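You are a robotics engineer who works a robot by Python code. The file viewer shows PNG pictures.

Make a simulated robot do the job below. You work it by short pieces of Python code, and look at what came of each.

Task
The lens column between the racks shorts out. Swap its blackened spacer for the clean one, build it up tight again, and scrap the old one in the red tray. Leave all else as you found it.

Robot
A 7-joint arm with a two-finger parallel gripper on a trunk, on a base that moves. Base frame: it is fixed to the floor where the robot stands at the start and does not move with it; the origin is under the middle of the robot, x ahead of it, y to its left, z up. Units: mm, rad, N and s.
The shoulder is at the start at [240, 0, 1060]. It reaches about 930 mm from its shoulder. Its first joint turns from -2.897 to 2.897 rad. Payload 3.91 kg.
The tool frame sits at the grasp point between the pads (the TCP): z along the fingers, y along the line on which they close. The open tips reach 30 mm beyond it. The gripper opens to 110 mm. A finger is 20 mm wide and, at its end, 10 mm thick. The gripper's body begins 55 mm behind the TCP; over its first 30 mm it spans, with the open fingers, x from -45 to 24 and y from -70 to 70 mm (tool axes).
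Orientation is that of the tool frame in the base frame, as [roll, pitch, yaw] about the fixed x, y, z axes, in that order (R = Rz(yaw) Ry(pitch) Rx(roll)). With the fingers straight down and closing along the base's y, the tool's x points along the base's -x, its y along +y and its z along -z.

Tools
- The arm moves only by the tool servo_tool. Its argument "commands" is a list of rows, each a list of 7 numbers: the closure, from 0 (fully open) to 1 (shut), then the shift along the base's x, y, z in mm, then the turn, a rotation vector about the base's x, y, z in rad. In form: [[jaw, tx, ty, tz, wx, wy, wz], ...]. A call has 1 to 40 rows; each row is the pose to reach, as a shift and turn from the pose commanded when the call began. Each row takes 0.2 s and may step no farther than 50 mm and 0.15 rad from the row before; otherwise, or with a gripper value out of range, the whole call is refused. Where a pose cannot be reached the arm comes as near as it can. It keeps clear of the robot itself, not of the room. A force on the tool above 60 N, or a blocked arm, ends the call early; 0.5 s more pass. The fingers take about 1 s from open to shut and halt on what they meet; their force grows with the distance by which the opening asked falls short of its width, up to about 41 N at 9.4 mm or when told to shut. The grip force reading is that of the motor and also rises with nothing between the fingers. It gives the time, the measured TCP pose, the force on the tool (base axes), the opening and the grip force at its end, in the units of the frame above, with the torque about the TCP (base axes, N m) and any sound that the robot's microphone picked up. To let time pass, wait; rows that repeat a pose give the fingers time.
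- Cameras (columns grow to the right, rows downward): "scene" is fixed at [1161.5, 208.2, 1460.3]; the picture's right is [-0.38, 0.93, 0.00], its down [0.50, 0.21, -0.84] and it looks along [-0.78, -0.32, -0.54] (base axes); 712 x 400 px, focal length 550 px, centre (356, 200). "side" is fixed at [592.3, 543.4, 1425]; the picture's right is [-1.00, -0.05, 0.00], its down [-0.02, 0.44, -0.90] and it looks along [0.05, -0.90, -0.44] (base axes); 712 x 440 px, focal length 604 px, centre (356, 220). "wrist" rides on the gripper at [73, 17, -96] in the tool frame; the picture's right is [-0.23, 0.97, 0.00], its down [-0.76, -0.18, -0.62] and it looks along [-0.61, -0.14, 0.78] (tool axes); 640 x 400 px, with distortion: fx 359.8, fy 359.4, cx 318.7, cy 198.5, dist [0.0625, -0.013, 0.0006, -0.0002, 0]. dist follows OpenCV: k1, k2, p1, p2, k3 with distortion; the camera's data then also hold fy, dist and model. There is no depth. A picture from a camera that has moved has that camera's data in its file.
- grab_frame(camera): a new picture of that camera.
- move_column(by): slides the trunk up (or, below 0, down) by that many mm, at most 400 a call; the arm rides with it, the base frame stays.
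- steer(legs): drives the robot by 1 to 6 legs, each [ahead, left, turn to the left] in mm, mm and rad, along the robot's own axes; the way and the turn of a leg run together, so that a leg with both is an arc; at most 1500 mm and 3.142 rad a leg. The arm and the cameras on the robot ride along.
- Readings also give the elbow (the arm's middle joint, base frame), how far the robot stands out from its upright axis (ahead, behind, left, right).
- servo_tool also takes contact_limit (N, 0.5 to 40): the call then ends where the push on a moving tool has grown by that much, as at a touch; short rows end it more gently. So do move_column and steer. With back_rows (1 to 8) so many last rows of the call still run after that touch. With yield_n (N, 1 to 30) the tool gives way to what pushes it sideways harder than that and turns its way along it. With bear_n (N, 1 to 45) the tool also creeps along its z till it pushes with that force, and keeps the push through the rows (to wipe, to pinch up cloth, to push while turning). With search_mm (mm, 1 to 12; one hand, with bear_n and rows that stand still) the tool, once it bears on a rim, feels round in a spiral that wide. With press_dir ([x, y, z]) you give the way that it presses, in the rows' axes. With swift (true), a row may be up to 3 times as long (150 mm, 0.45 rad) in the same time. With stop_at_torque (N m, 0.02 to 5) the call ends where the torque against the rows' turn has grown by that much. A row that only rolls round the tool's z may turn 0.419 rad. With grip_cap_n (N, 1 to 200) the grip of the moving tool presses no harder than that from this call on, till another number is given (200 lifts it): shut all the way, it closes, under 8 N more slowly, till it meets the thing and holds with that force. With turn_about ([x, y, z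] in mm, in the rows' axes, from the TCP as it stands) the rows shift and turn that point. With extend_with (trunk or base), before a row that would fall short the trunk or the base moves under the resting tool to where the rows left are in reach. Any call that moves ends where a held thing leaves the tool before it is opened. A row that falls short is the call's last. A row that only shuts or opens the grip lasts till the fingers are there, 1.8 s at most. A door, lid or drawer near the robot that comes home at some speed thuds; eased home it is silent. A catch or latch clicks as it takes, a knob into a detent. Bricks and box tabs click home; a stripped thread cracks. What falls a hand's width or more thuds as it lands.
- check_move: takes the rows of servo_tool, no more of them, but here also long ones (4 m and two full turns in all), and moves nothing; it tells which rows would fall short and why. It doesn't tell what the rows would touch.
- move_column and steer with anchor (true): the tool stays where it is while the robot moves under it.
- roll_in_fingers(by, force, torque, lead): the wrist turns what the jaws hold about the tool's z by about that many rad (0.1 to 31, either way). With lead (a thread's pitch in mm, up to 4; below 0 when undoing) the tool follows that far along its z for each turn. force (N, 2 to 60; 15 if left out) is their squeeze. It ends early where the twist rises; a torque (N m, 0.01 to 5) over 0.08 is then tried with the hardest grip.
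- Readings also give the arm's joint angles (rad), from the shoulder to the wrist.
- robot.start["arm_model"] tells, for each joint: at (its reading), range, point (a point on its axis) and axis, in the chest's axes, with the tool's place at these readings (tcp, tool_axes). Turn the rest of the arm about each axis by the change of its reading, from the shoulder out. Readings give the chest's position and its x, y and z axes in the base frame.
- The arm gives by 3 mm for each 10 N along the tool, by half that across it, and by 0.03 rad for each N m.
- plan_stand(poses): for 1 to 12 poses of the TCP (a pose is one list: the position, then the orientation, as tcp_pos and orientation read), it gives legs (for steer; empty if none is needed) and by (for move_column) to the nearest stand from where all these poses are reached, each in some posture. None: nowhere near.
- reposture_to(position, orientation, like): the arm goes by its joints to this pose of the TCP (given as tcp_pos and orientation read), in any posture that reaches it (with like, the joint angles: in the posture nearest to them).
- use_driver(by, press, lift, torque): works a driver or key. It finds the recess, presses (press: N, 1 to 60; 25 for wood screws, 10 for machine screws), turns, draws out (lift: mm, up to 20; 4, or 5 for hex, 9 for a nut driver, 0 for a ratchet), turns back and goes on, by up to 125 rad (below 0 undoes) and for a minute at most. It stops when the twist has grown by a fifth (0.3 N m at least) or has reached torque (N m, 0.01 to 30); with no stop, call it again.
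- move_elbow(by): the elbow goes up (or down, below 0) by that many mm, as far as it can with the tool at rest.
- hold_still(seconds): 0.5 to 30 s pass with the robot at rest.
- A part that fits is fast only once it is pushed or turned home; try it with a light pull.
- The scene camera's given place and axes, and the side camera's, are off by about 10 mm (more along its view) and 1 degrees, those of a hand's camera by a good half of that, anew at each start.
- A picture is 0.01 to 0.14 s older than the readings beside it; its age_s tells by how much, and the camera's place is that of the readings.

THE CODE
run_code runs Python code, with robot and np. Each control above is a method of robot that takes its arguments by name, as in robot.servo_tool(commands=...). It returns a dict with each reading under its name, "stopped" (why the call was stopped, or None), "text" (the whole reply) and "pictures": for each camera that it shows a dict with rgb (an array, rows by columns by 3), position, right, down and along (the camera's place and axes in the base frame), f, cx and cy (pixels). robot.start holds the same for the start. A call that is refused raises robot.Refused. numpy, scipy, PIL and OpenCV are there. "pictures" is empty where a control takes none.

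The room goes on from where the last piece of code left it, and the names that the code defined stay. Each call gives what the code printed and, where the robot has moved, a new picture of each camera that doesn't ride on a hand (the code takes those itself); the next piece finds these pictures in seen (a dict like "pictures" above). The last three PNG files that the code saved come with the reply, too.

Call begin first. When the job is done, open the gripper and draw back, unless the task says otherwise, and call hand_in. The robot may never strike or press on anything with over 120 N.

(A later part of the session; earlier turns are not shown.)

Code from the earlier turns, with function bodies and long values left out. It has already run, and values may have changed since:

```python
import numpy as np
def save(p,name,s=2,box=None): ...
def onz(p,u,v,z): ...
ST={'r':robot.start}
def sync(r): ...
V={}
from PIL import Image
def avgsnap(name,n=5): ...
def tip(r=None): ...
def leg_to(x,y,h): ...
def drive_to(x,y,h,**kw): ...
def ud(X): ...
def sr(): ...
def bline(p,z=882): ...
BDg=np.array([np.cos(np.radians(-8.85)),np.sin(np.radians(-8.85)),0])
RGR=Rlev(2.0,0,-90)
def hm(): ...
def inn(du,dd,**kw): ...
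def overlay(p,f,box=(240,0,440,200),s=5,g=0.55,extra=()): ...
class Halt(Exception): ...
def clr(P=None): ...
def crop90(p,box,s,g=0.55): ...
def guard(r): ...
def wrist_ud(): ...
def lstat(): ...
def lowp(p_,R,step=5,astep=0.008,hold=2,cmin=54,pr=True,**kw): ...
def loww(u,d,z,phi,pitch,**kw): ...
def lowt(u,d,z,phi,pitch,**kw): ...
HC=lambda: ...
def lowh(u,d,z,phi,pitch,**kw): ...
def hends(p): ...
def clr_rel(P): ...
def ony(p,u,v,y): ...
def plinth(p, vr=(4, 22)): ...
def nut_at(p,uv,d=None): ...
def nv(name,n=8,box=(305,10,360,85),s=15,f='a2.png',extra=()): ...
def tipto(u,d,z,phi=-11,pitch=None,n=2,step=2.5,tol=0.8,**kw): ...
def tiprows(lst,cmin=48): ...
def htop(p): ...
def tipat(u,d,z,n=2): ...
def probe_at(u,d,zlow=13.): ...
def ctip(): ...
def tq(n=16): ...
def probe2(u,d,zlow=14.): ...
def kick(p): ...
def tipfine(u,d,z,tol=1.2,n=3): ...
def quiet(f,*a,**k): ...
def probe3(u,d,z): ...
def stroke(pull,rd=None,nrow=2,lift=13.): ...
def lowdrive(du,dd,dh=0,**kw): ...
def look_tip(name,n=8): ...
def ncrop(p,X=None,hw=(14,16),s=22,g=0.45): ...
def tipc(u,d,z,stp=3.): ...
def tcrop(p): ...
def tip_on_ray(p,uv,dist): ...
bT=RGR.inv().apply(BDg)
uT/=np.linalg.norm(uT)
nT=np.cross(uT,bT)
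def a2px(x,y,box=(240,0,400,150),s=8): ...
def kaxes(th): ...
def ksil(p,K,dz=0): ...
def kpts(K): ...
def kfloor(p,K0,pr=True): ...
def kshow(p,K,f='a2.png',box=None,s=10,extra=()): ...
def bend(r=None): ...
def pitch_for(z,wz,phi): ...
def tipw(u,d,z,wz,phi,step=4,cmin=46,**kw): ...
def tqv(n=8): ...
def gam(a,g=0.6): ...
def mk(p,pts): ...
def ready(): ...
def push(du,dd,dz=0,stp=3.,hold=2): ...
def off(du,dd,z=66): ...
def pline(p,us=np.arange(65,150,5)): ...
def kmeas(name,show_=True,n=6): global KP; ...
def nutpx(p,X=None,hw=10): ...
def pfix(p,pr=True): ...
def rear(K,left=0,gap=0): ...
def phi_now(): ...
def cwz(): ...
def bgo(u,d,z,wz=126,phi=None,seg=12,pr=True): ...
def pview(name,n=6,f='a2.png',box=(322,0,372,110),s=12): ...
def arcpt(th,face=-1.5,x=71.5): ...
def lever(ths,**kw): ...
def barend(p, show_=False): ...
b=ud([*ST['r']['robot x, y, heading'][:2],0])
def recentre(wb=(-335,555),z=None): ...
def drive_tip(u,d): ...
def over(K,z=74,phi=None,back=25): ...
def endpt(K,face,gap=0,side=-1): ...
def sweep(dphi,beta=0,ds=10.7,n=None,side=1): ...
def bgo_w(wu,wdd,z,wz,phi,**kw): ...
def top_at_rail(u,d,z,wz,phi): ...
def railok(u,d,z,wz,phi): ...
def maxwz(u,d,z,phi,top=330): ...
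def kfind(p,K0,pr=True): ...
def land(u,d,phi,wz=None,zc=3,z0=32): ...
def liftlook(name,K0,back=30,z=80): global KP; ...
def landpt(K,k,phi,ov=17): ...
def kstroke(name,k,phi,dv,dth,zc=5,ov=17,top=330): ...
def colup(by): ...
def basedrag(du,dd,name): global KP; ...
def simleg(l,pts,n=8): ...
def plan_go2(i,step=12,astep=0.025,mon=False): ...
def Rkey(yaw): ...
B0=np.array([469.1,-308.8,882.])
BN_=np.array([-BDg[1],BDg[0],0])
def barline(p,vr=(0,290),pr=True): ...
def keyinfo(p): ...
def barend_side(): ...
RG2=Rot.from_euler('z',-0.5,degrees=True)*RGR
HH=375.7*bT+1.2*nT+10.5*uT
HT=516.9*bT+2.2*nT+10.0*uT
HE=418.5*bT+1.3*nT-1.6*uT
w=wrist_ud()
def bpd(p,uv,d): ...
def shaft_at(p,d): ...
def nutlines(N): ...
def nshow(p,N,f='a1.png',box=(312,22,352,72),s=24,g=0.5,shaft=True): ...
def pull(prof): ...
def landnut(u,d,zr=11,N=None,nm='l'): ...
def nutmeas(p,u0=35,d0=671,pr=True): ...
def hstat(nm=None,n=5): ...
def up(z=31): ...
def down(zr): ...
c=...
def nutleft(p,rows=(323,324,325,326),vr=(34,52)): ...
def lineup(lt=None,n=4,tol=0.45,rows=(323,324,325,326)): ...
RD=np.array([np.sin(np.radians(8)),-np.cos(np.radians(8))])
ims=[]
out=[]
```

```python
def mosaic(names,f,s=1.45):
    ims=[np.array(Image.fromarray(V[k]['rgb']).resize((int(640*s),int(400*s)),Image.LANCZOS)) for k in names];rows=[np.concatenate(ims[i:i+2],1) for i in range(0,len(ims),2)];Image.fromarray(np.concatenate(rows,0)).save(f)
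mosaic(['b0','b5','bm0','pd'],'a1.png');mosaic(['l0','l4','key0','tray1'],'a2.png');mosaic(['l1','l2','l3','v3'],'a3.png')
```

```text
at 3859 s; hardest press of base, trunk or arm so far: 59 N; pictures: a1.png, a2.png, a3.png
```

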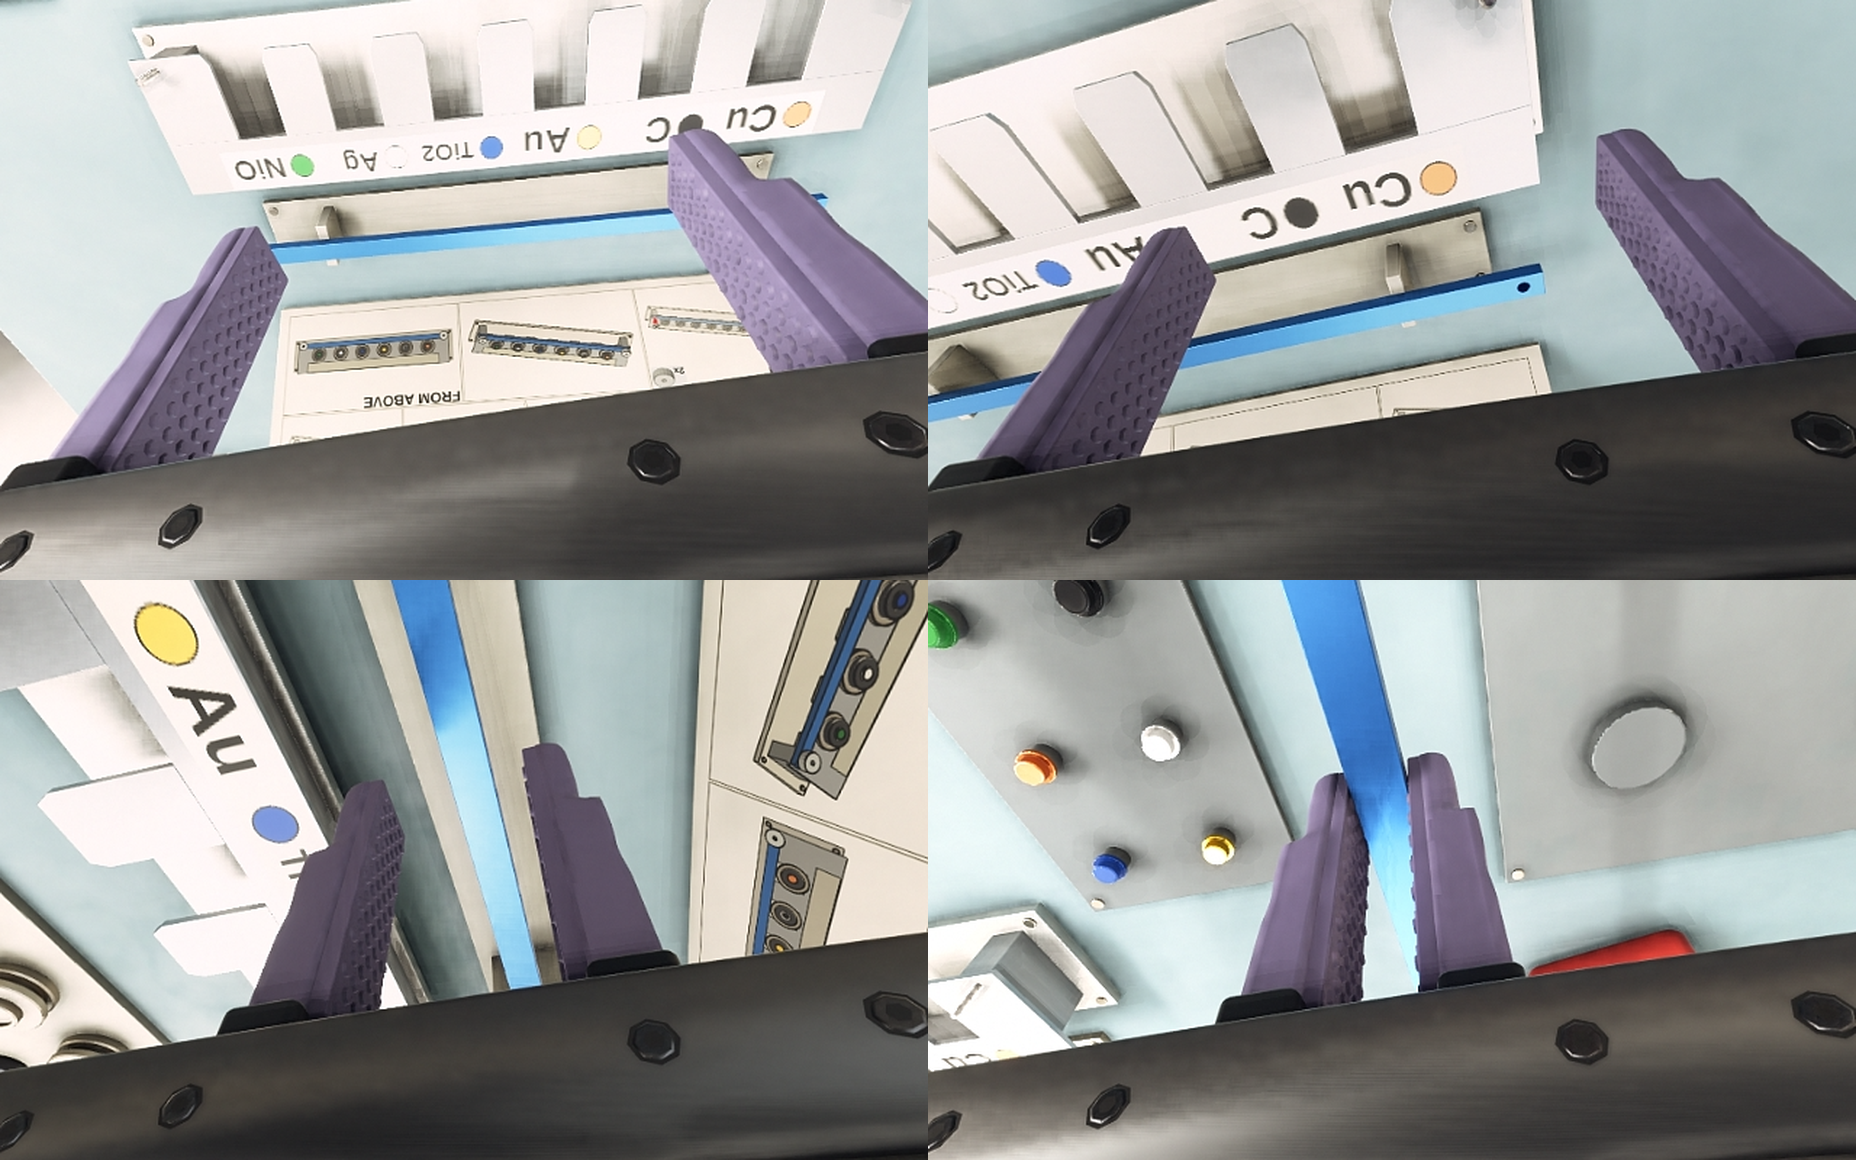

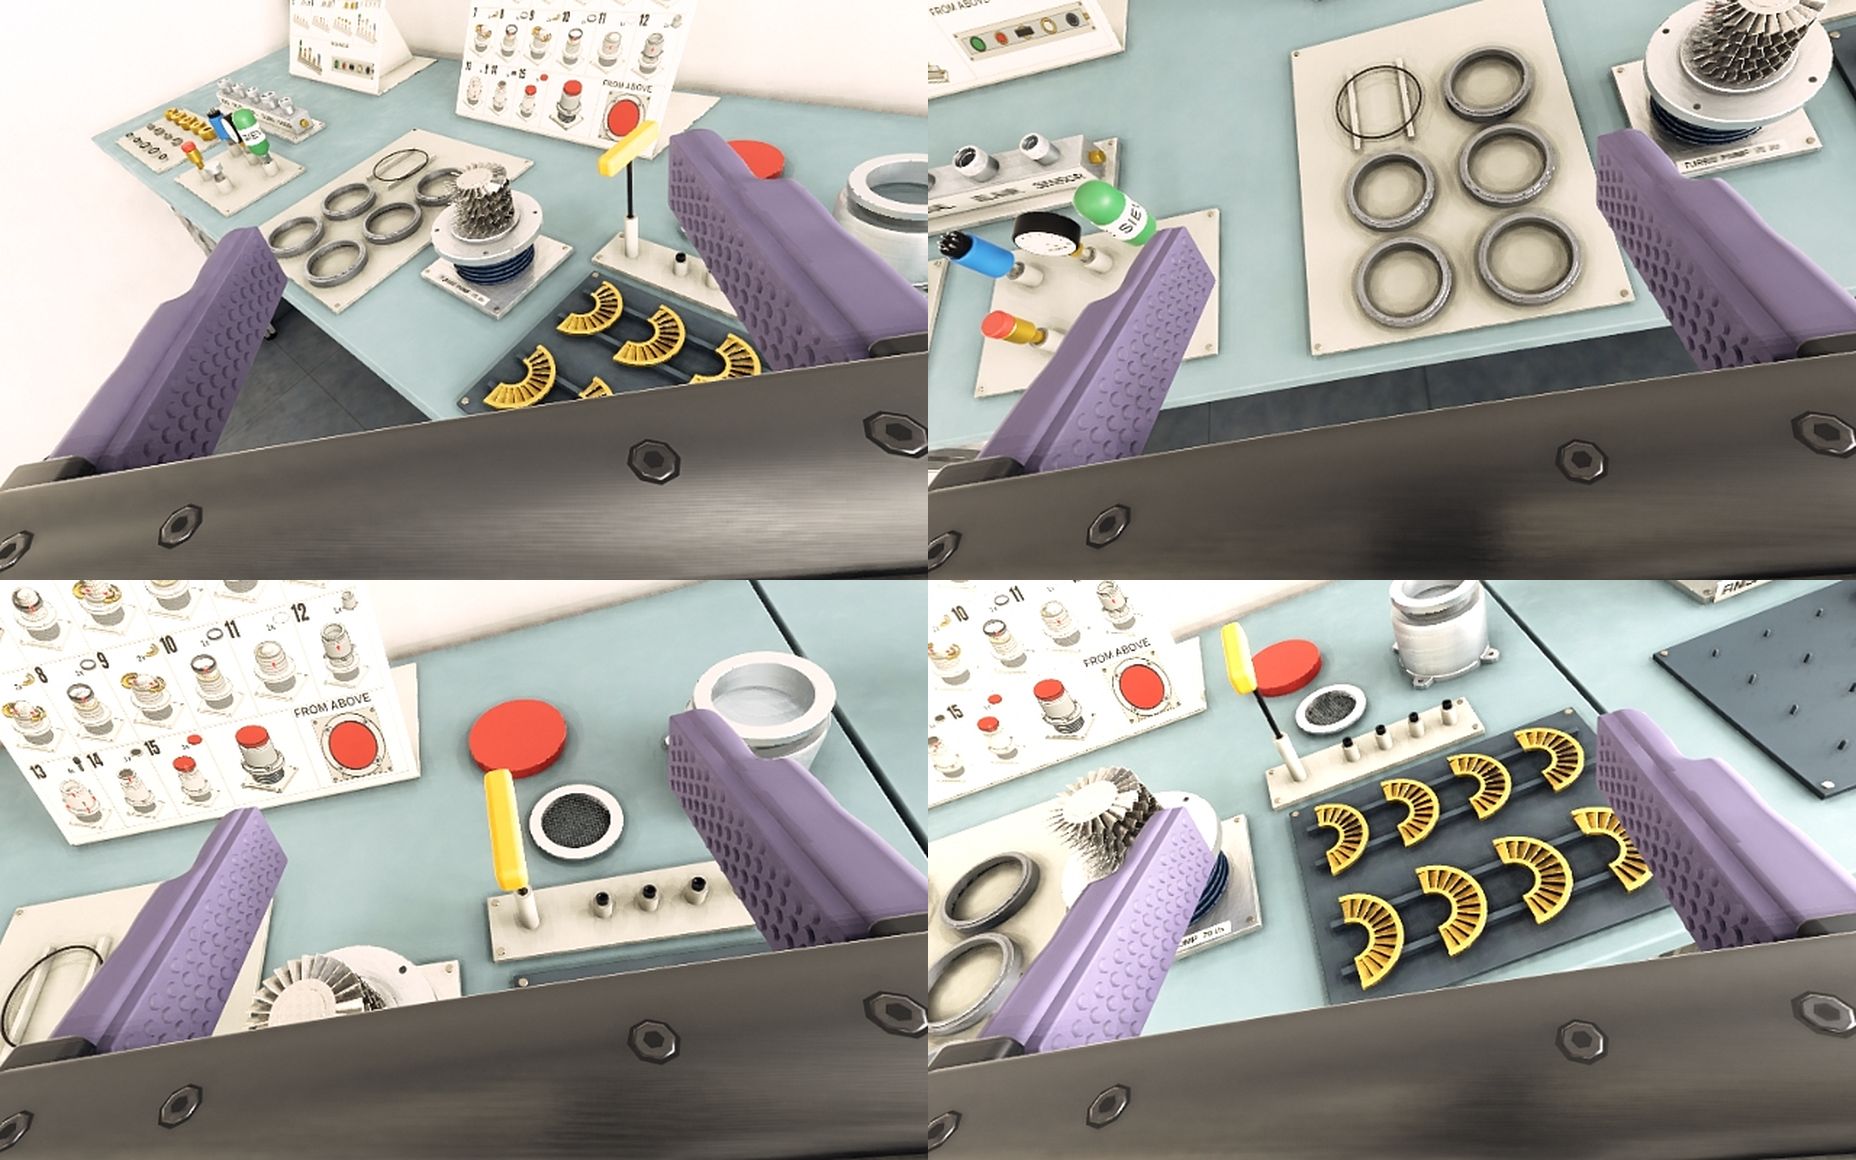

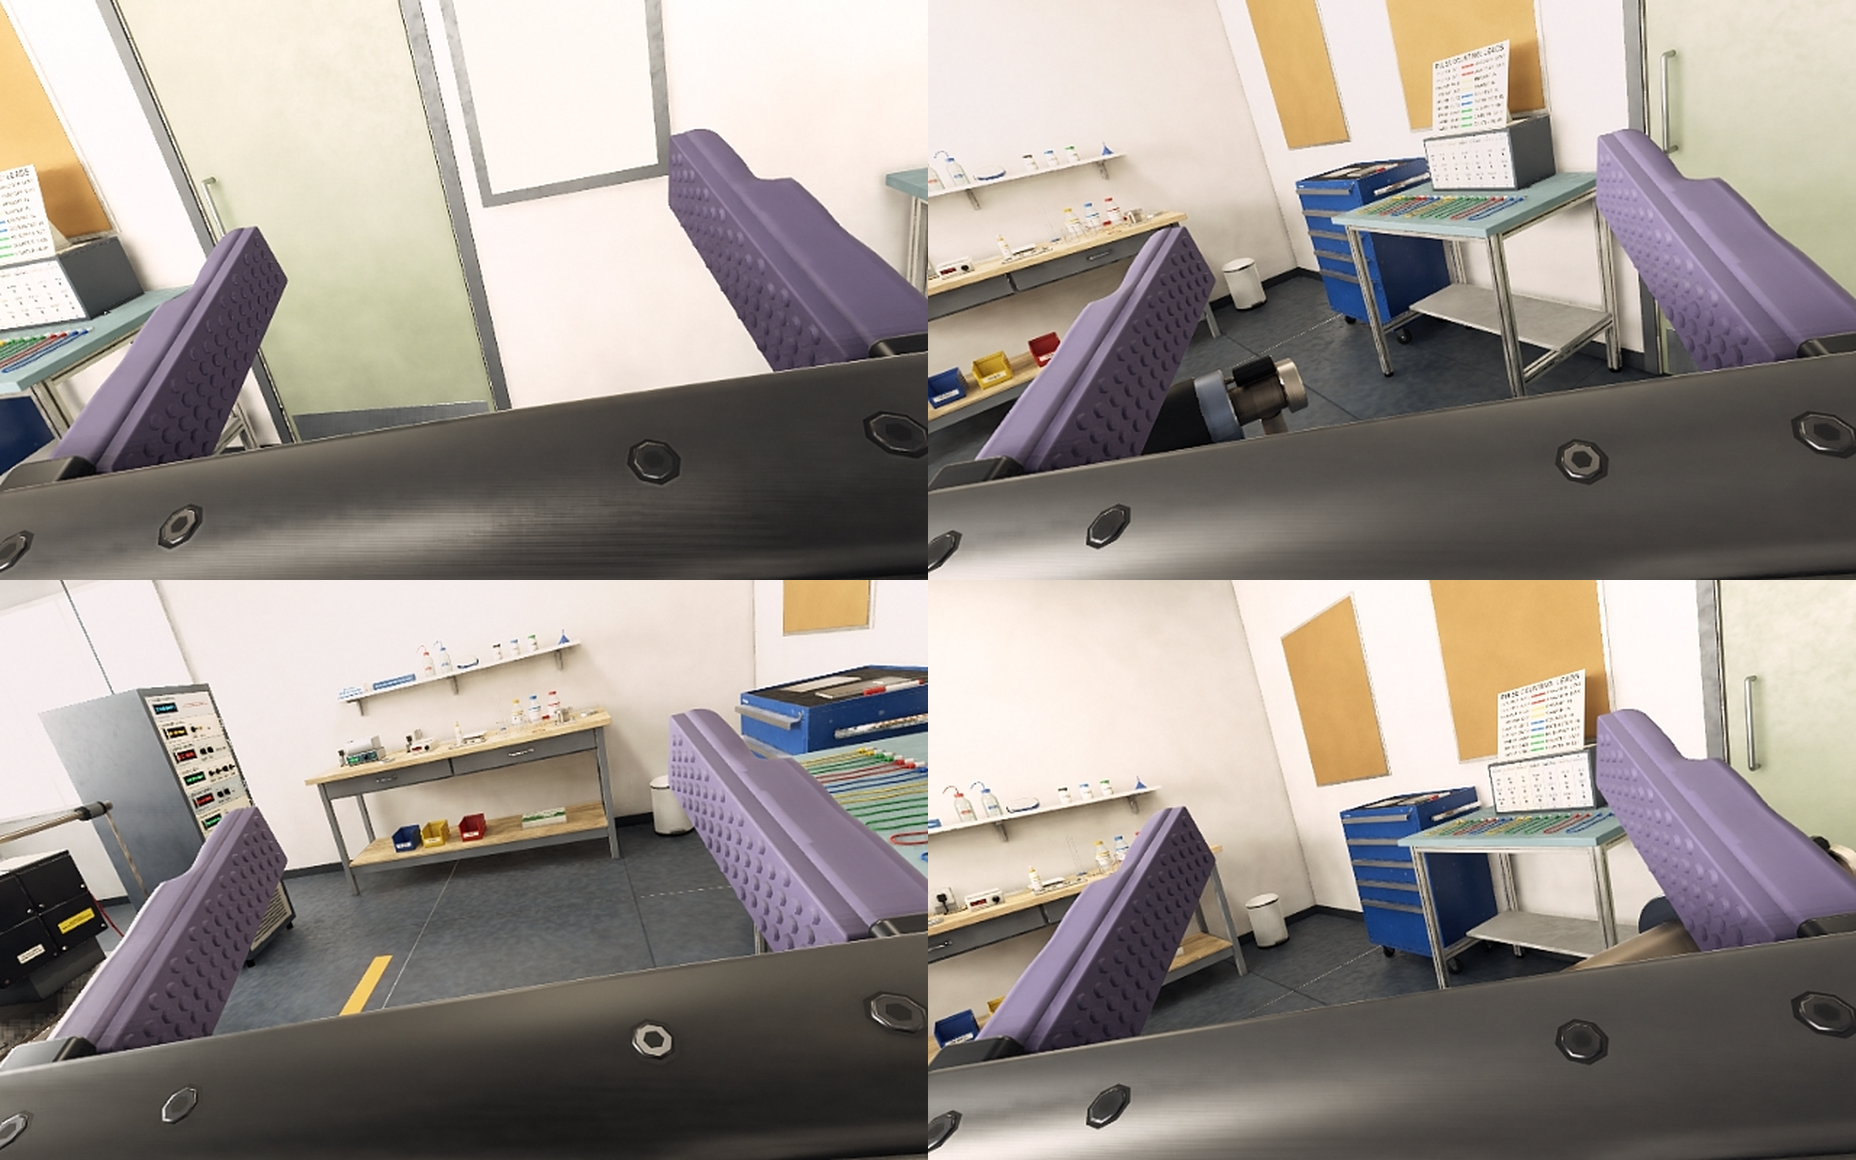

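```python
quiet(tipc,37,650,35);t=quiet(tipfine,32.5,685.5,32,1.2,2);lineup(40.0);h0=hstat('z0',8);print(h0)
for zr in(16,13):
    down(zr);h1=hstat('z1',8);print(h1)
    if h1[1]-h0[1]>0.25: break
if h1[1]-h0[1]>0.2:
    quiet(tiprows,[(*(RD*a),0) for a in(9,16.5,16.5,16.5,16.5)],cmin=45);print('after pull',hstat('z2',8))
up(33);print(hstat('z3',8),nutleft(V['z3']));nshow(V['z3'],[33,673,-7])
```

```text
edge 40.23 [ 33.9 685.3  30.2]
(array([ 33.9, 685.3,  30.2]), np.float64(345.66), array([52.7 , 73.13]))
(array([ 33. , 686.1,  17.4]), np.float64(345.68), array([52.64, 73.42]))
(array([ 31.9, 685.8,  12.1]), np.float64(346.02), array([52.58, 73.13]))
after pull (array([ 35.5, 669. ,  13.2]), np.float64(345.63), array([52.8 , 73.52]))
(array([ 33.9, 668. ,  29.7]), np.float64(345.56), array([52.63, 73.03])) [39.36 39.44 39.11 39.09]
at 3870 s; hardest press of base, trunk or arm so far: 59 N; pictures: scene, side, a1.png
```

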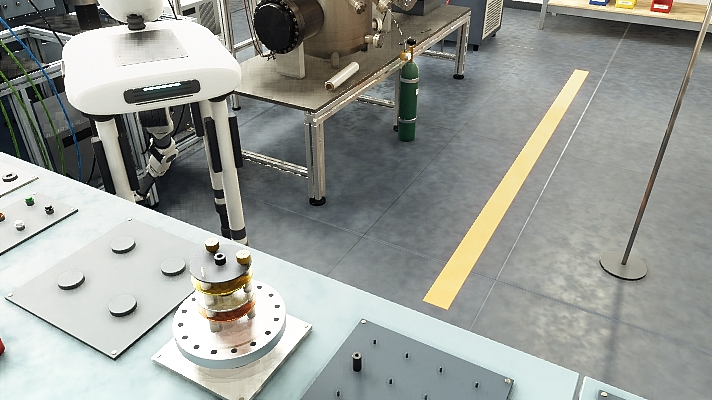

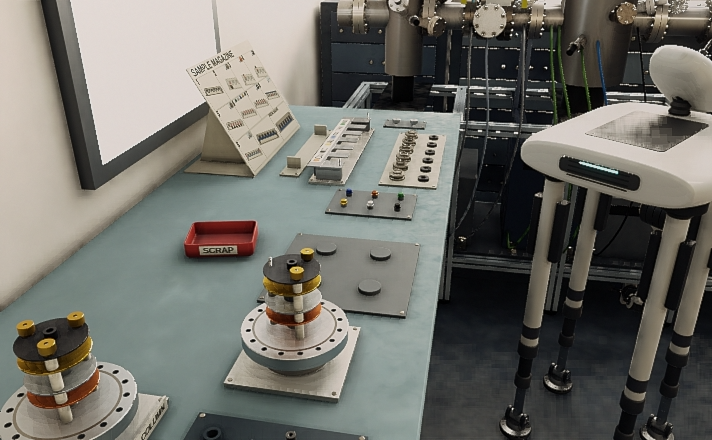

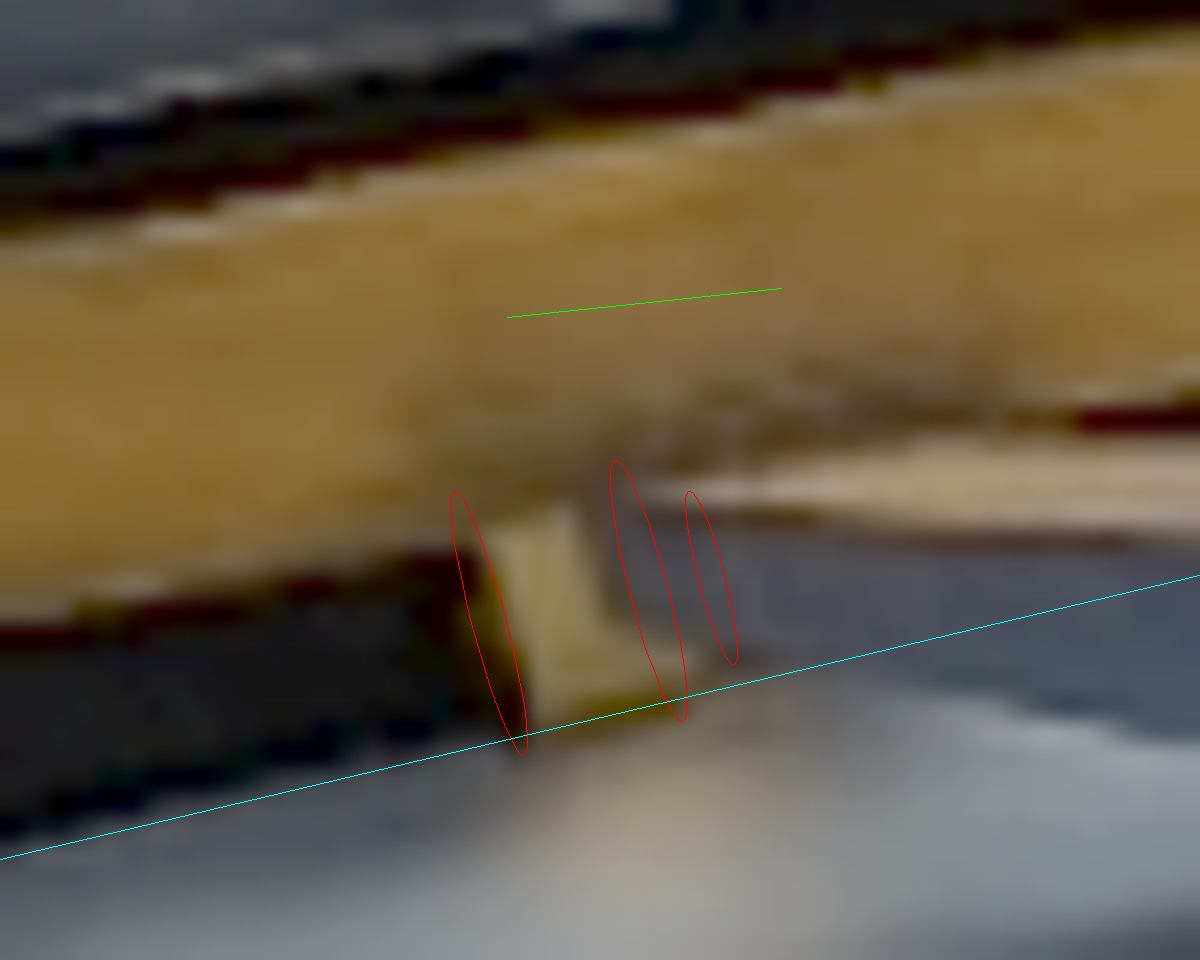

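```python
def one(pl,lt,d=686.5):
    c=ctip();t=quiet(tipfine,c[0]-0.15*(d-c[1]),d,32,1.3,2);quiet(lineup,lt);h0=hstat('z0',6)
    for zr in(14,11,8):
        down(zr);h1=hstat('z1',6)
        if h1[1]-h0[1]>0.3: break
    print('tilt %.2f'%(h1[1]-h0[1]),h1)
    if h1[1]-h0[1]<0.25: up(33);return False
    k=max(1,int(round((pl-2)/5)));pull([((pl-2)*(i+1)/k,0) for i in range(k)]+[(pl,6),(pl+1,14),(pl+1,22)]);return True
for pl,lt in[(7,40.0),(12,40.2),(20,40.6)]:
    if not one(pl,lt): break
quiet(tipc,37,640,36);quiet(tipc,36,618,50);p=avgsnap('n16',10);q=nutmeas(p);nshow(q,[34,671,-7],box=(305,15,345,65));print(hends(p),htop(p));lstat()
```

```text
tilt 0.67 (array([ 33.9, 685.8,   8.2]), np.float64(346.34), array([52.79, 73.13]))
tip [ 33.6 679.5  29. ] clr 52
tilt 0.32 (array([ 33.9, 688.6,  13.4]), np.float64(346.06), array([52.87, 73.42]))
tip [ 33.5 674.5  32.9] clr 51
tilt 0.32 (array([ 31.5, 684.8,  12.2]), np.float64(346.05), array([52.48, 73.62]))
tip [ 35.8 665.8  34. ] clr 50
plinth off 0.72 (12) left edge 38.8 right edge 25.0 top 17.10 lum 57 bg 4
[15.89 89.12 52.5  73.22] (np.float64(345.5), np.float64(10.52))
q [ 0.43  0.79 -2.29  0.99 -1.48 -0.87 -1.93] h 686.8 clr 48 base [ 378. -625.] el [  38. -291.  417.] wr [114.1 -92.3 124.3] phi -9.42 pitch -6.87 tip [ 37.4 619.   48.4]
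at 3895 s; hardest press of base, trunk or arm so far: 59 N; pictures: scene, side, a1.png
```

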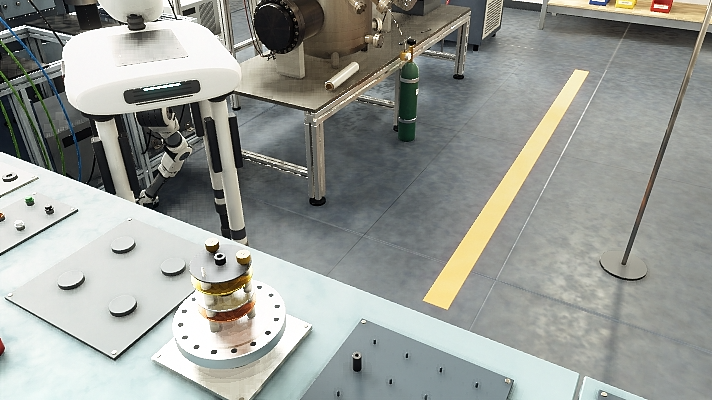

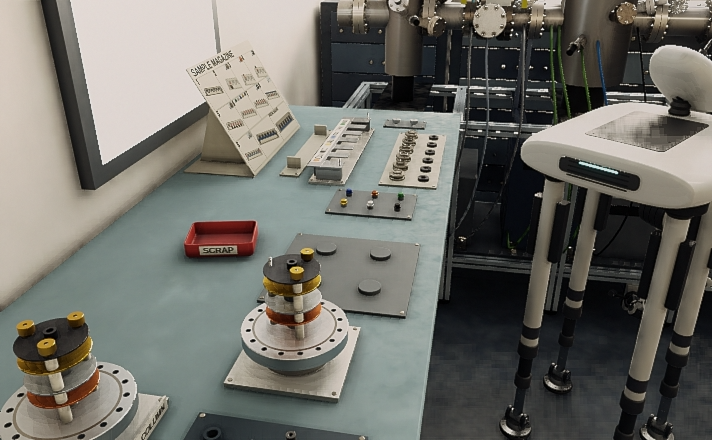

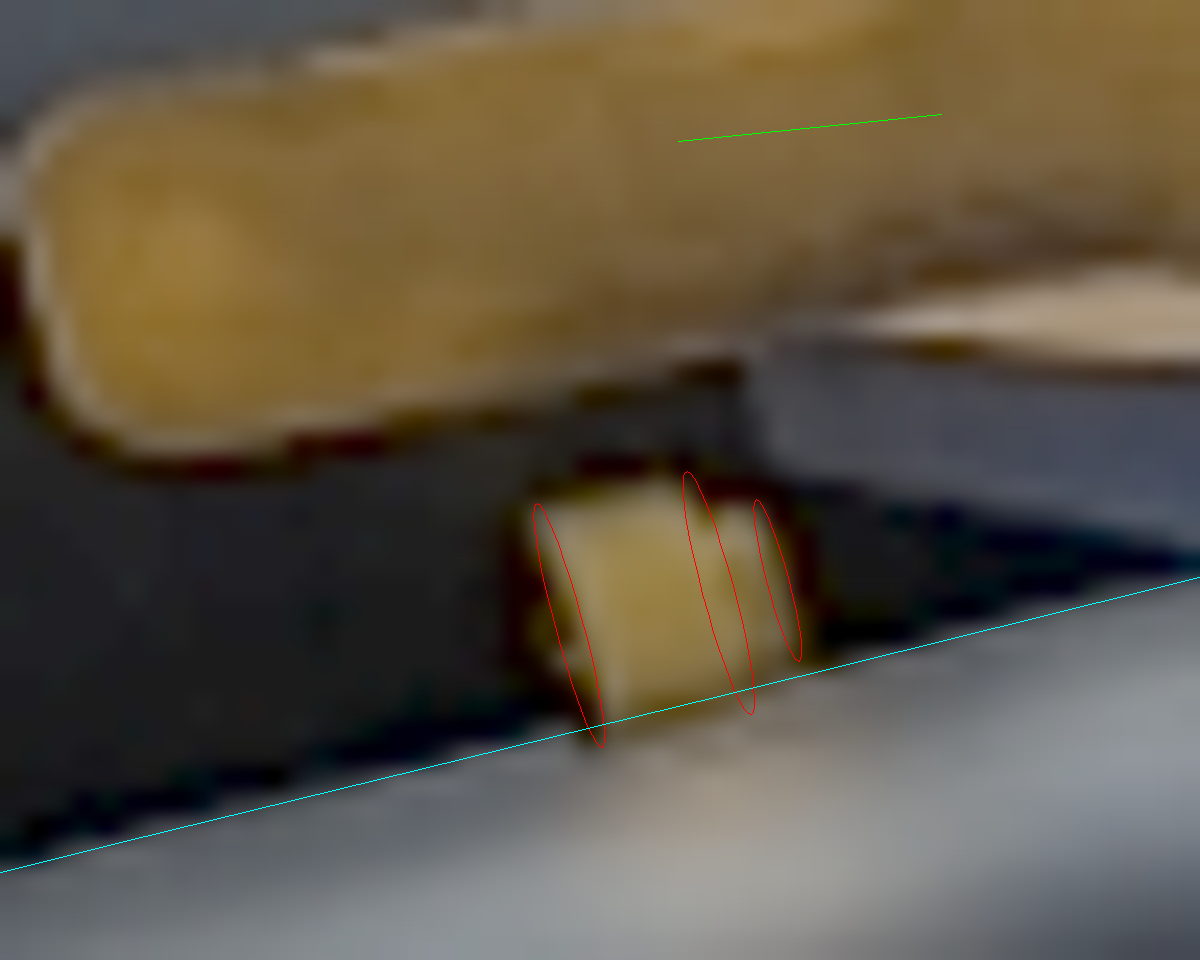

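```python
ps=[robot.grab_frame(camera='side')['pictures']['side'] for i in range(6)];sp=dict(ps[0]);sp['rgb']=np.mean([q['rgb'].astype(float) for q in ps],0).round().astype(np.uint8)
save(sp,'a1.png',9,box=(300,108,460,225));V['side_kit']=sp
mosaic(['bm1','bm2','pd2','f33'],'a2.png')
for uv in[(396,172),(423,178),(411,134),(434,139),(391,124),(416,123)]: print(uv,onz(sp,*uv,875))
```

```text
(396, 172) [ 569.1 -868.7  875. ]
(423, 178) [ 503.7 -832.1  875. ]
(411, 134) [  523.3 -1179.1   875. ]
(434, 139) [  458.4 -1135.8   875. ]
(391, 124) [  582.4 -1276.6   875. ]
(416, 123) [  504.6 -1291.5   875. ]
at 3895 s; hardest press of base, trunk or arm so far: 59 N; pictures: a1.png, a2.png
```

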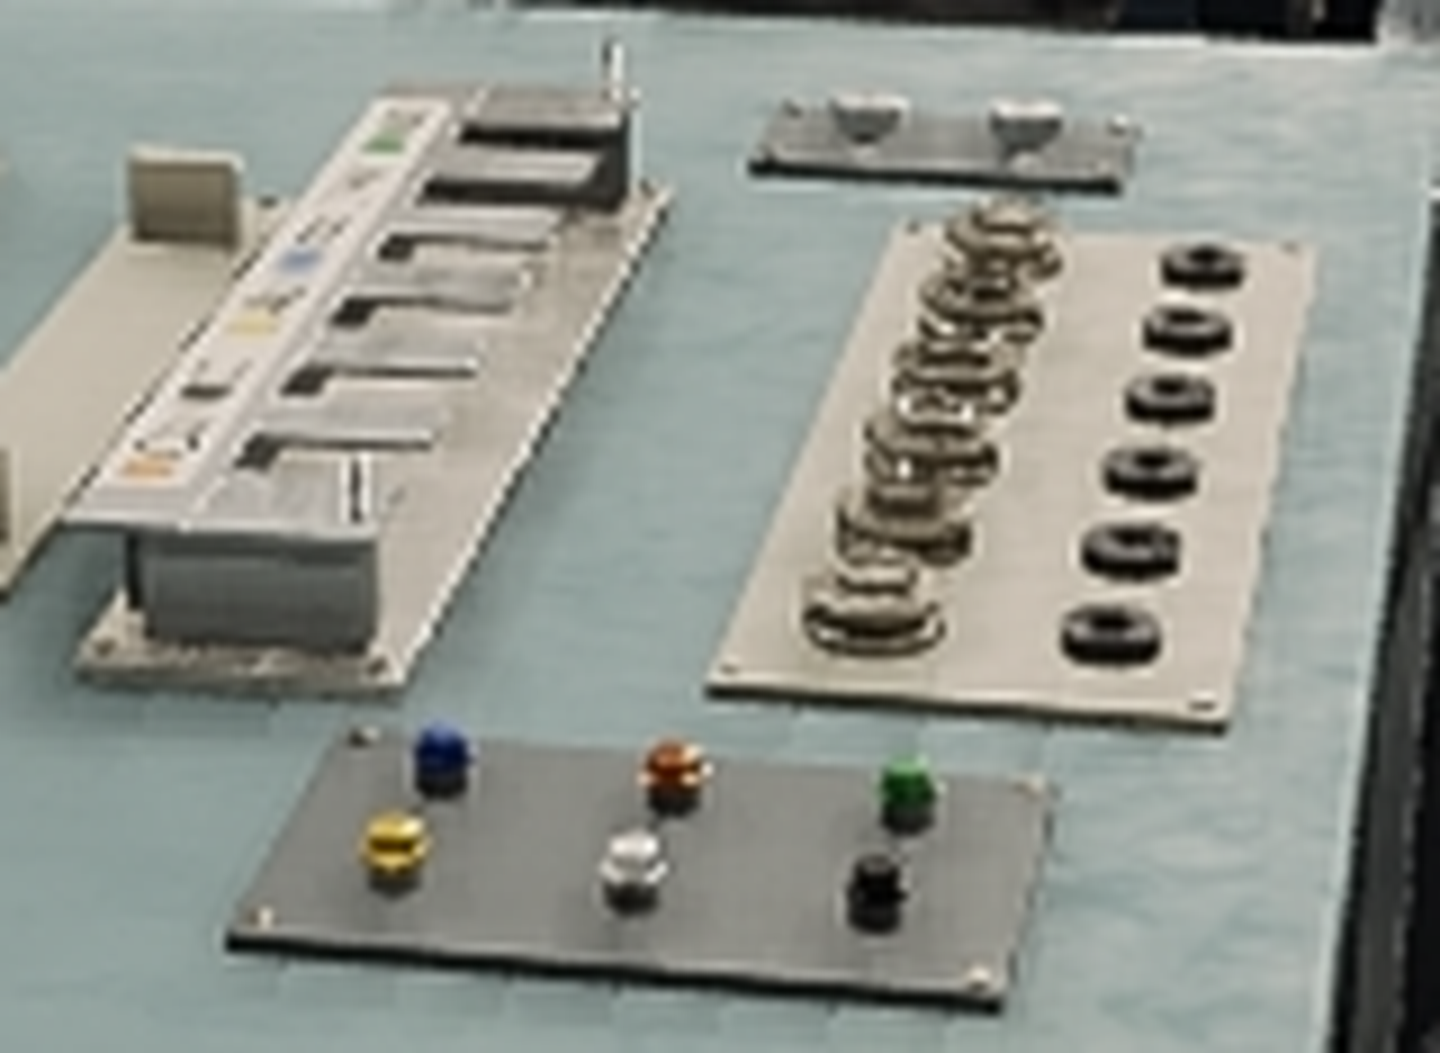

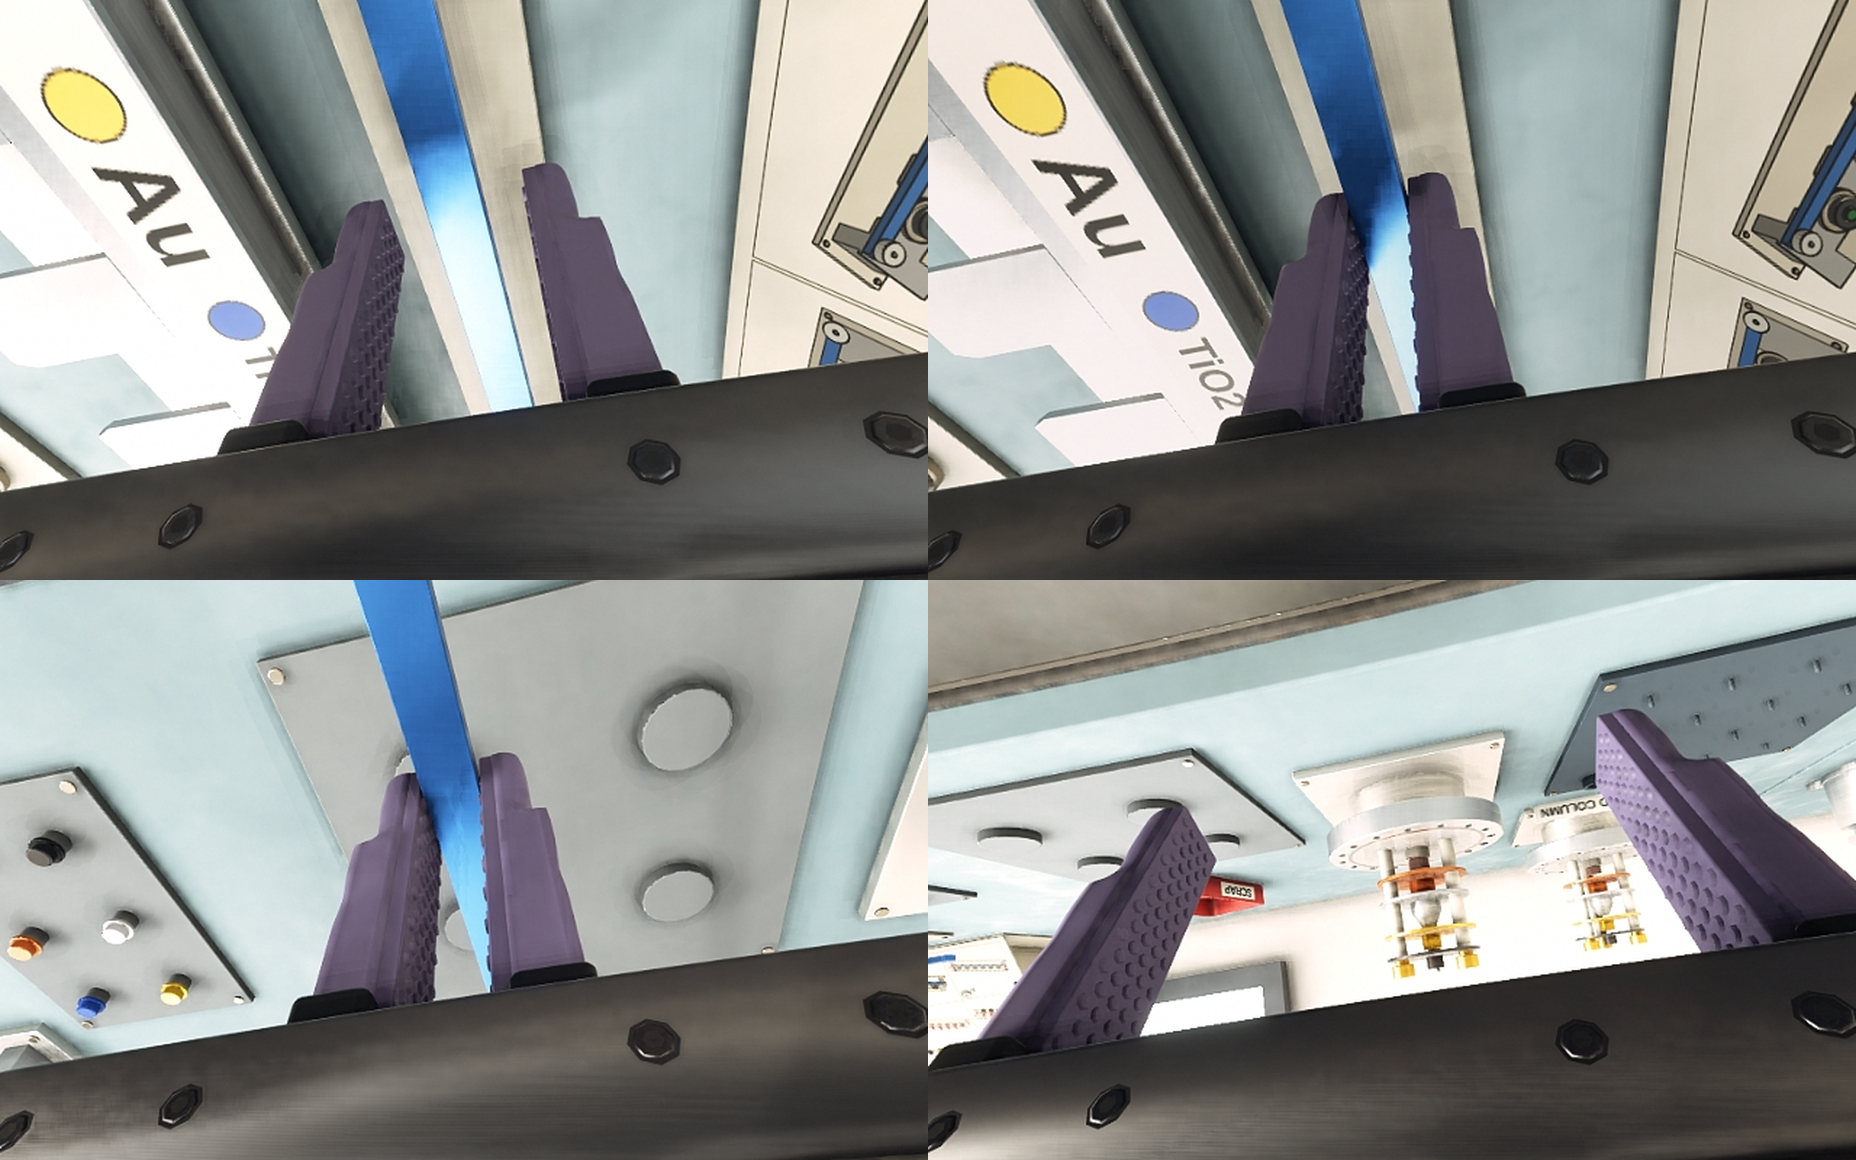

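```python
quiet(tipc,38,632,38);quiet(tipc,38,650,37);lstat()
lowdrive(45,-100,contact_limit=10);c=ctip();quiet(tipc,c[0],c[1],55)
lowdrive(15,-120,contact_limit=10);hm()
w=wrist_ud();loww(w[0],w[1],128,-9.5,-2.0,step=3,astep=0.005,cmin=48);print(hstat())
lowdrive(5,-320,contact_limit=12);b=ud([*ST['r']['robot x, y, heading'][:2],0]);lowdrive(440-b[0],-1490-b[1],contact_limit=12);hm()
```

```text
q [ 0.29  0.78 -2.21  0.84 -1.48 -0.83 -1.86] h 686.8 clr 49 base [ 378. -625.] el [  62. -265.  416.] wr [114.  -58.7 122.2] phi -9.20 pitch -7.54 tip [ 40.3 652.   37.9]
Traceback (most recent call last):
  File "code441", line 2, in <module>
    lowdrive(45,-100,contact_limit=10);c=ctip();quiet(tipc,c[0],c[1],55)
    ~~~~~~~~^^^^^^^^^^^^^^^^^^^^^^^^^^
  File "code273", line 3, in lowdrive
    if clr()<49: raise Halt('clearance before drive')
                 ^^^^^^^^^^^^^^^^^^^^^^^^^^^^^^^^^^^^
Halt: clearance before drive
at 3899 s; hardest press of base, trunk or arm so far: 59 N; pictures: scene, side
```

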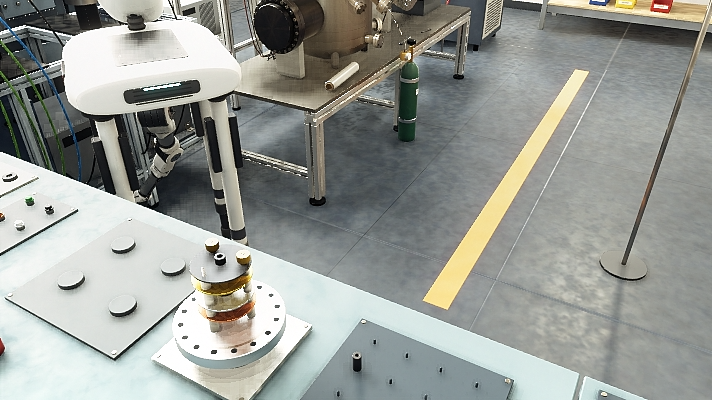

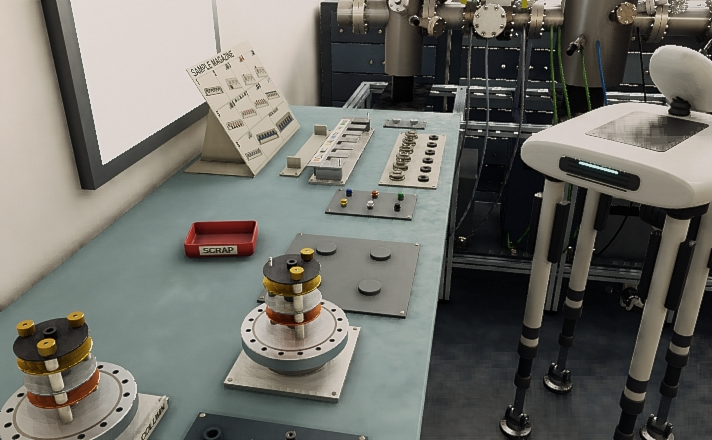

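```python
bgo(39,657,37,127,-9.5)
lowdrive(45,-100,contact_limit=10);c=ctip();quiet(tipc,c[0],c[1],55)
lowdrive(15,-125,contact_limit=10);hm()
w=wrist_ud();loww(w[0],w[1],128,-9.5,-2.0,step=3,astep=0.005,cmin=48);print(hstat())
lowdrive(5,-320,contact_limit=12);b=ud([*ST['r']['robot x, y, heading'][:2],0]);lowdrive(440-b[0],-1490-b[1],contact_limit=12);hm()
```

```text
min clr 50
q [ 0.27  0.78 -2.2   0.83 -1.47 -0.83 -1.85] h 686.8 clr 50 base [ 378. -625.] el [  64. -260.  417.] wr [116.2 -51.9 125.3] phi -9.20 pitch -7.54 tip [ 42.5 658.8  41. ]
after drive clr 51
q [ 0.29  0.78 -2.21  0.86 -1.46 -0.82 -1.88] h 686.3 clr 51 base [ 422. -724.] el [ 103. -362.  417.] wr [ 158.1 -153.1  127.3] phi -9.85 pitch -7.84 tip [ 76.4 556.2  39. ]
after drive clr 49
q [ 0.28  0.78 -2.2   0.85 -1.48 -0.84 -1.86] h 685.0 clr 48 base [ 438. -845.] el [ 122. -485.  415.] wr [ 176.8 -275.6  125.9] phi -9.47 pitch -6.61 tip [ 99.4 436.   53.4]
   key shift (du,dv,len,thick,ang) [-0.32  1.87 -0.03  1.11  0.14]
q [ 0.29  0.78 -2.2   0.86 -1.51 -0.92 -1.87] h 685.0 clr 48 base [ 438. -845.] el [ 120. -486.  415.] wr [ 179.  -276.4  126.9] phi -9.39 pitch -2.10 tip [102.  438.8 110.8]
(array([102. , 438.8, 110.8]), np.float64(345.4), array([52.62, 72.24]))
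Traceback (most recent call last):
  File "code442", line 5, in <module>
    lowdrive(5,-320,contact_limit=12);b=ud([*ST['r']['robot x, y, heading'][:2],0]);lowdrive(440-b[0],-1490-b[1],contact_limit=12);hm()
    ~~~~~~~~^^^^^^^^^^^^^^^^^^^^^^^^^
  File "code273", line 3, in lowdrive
    if clr()<49: raise Halt('clearance before drive')
                 ^^^^^^^^^^^^^^^^^^^^^^^^^^^^^^^^^^^^
Halt: clearance before drive
at 3913 s; hardest press of base, trunk or arm so far: 59 N; pictures: scene, side
```

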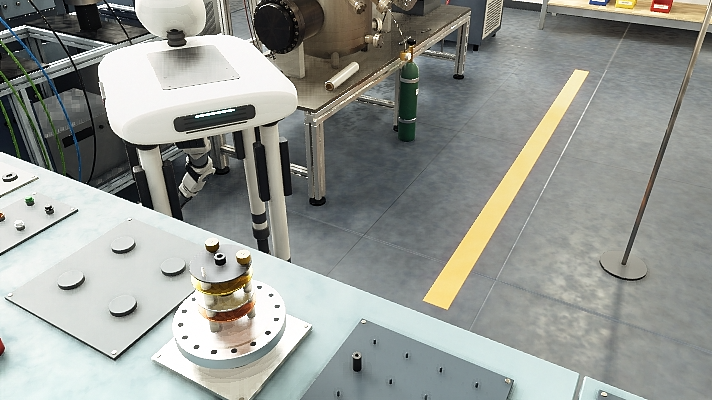

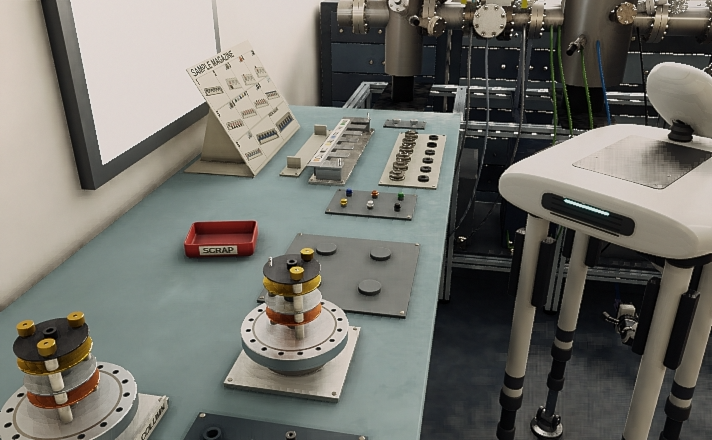

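```python
colup(12);lowdrive(5,-320,contact_limit=12);b=ud([*ST['r']['robot x, y, heading'][:2],0]);lowdrive(440-b[0],-1490-b[1],contact_limit=12);hm()
w=wrist_ud();loww(w[0],w[1],w[2],-9.5,0.3,step=3,astep=0.005,cmin=48)
for i in range(2):
    r=robot.move_column(by=225,contact_limit=15);guard(r);sync(r);hm()
sr();simleg(leg_to(-430,200,-85),[tip()],n=4)
r=drive_to(-430,200,-85,contact_limit=15);guard(r);hm()
```

```text
q [ 0.3   0.79 -2.21  0.88 -1.49 -0.92 -1.88] h 694.6 clr 56 base [ 438. -845.] el [ 118. -485.  427.] wr [ 178.3 -275.4  139. ] phi -9.28 pitch -2.21 tip [102.7 439.9 121.4]
after drive clr 56
q [ 0.32  0.8  -2.22  0.88 -1.5  -0.92 -1.87] h 696.0 clr 57 base [  436. -1172.] el [ 120. -808.  430.] wr [ 179.  -601.2  140.8] phi -8.88 pitch -2.10 tip [108.4 114.6 124.7]
after drive clr 58
q [ 0.3   0.8  -2.21  0.87 -1.5  -0.92 -1.87] h 695.8 clr 57 base [  451. -1484.] el [  130. -1124.   429.] wr [ 187.  -915.4  140.5] phi -9.62 pitch -2.32 tip [ 107.2 -200.6  121.5]
   key shift (du,dv,len,thick,ang) [-1.35  2.22  0.73 -1.41 -0.39]
q [ 0.31  0.8  -2.22  0.87 -1.52 -0.95 -1.86] h 695.8 clr 58 base [  451. -1484.] el [  129. -1124.   429.] wr [ 185.2 -915.6  140. ] phi -9.41 pitch 0.33 tip [ 108.1 -200.4  154.1]
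   key shift (du,dv,len,thick,ang) [-1.3   2.02  0.92 -1.26 -0.26]
   key shift (du,dv,len,thick,ang) [-0.99  2.16  0.59 -1.1  -0.42]
q [ 0.32  0.81 -2.22  0.89 -1.51 -0.95 -1.87] sh [ 239.   -0. 1144.] el [480. -49. 879.] wr [616. 122. 590.] tcp [778. 247. 590.] tip(u,d,z) [ 107. -199.  600.]  
base [ 133.  -66. -133.]  w[ -356. -1302.   600.] ud[ 107. -199.]
base [  17.   44. -121.]  w[ -205. -1267.   600.] ud[ 252. -251.]
base [-120.  127. -109.]  w[  -66. -1202.   600.] ud[ 383. -332.]
base [-271.  180.  -97.]  w[   57. -1109.   600.] ud[ 495. -439.]
base [-430.  200.  -85.]  w[ 158. -993.  600.] ud[ 582. -566.]
base [-432.6, 196.1, -1.464] tcp [-103.5, -554.9, 589.8] elbow [-430.2, -289.5, 875.2] stop None
  tip [ 178. -989.  602.] 7.8
   key shift (du,dv,len,thick,ang) [-1.08  1.62 -0.3  -1.03  0.35]
at 3973 s; hardest press of base, trunk or arm so far: 59 N; pictures: scene, side
```

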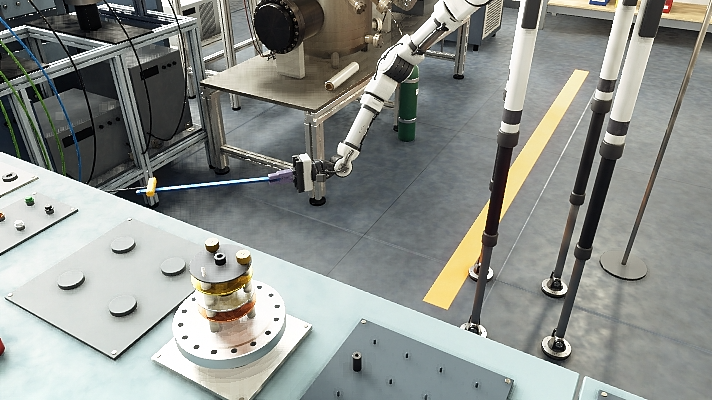

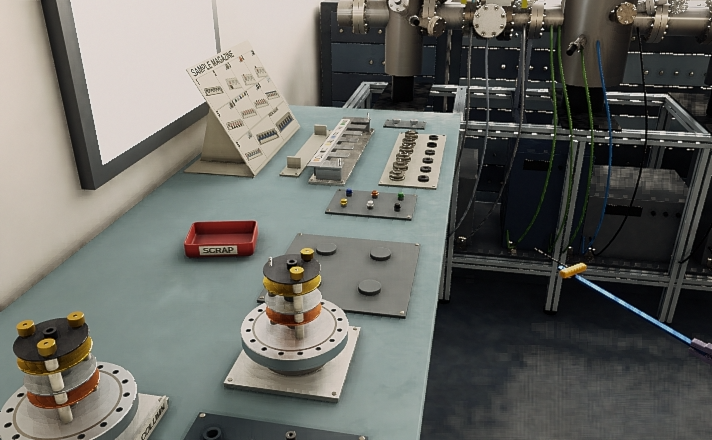

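```python
import inspect
print(bT,nT,uT,HT,HH,HE,BDg,BN_,B0,RGR.as_euler('xyz'),RG2.as_euler('xyz'))
```

```text
[-0.18823845  0.          0.98212336] [ 0.98212336 -0.          0.18823845] [0. 1. 0.] [-95.13978366  10.         508.07368714] [-69.54263781  10.5        369.20963087] [-77.50103116  -1.6        411.26333434] [ 0.9880945  -0.15384817  0.        ] [0.15384817 0.9880945  0.        ] [ 469.1 -308.8  882. ] [ 1.57079633 -0.          1.60570291] [ 1.57079633 -0.          1.59697627]
at 3973 s; hardest press of base, trunk or arm so far: 59 N; pictures: none, as the robot has not moved
```

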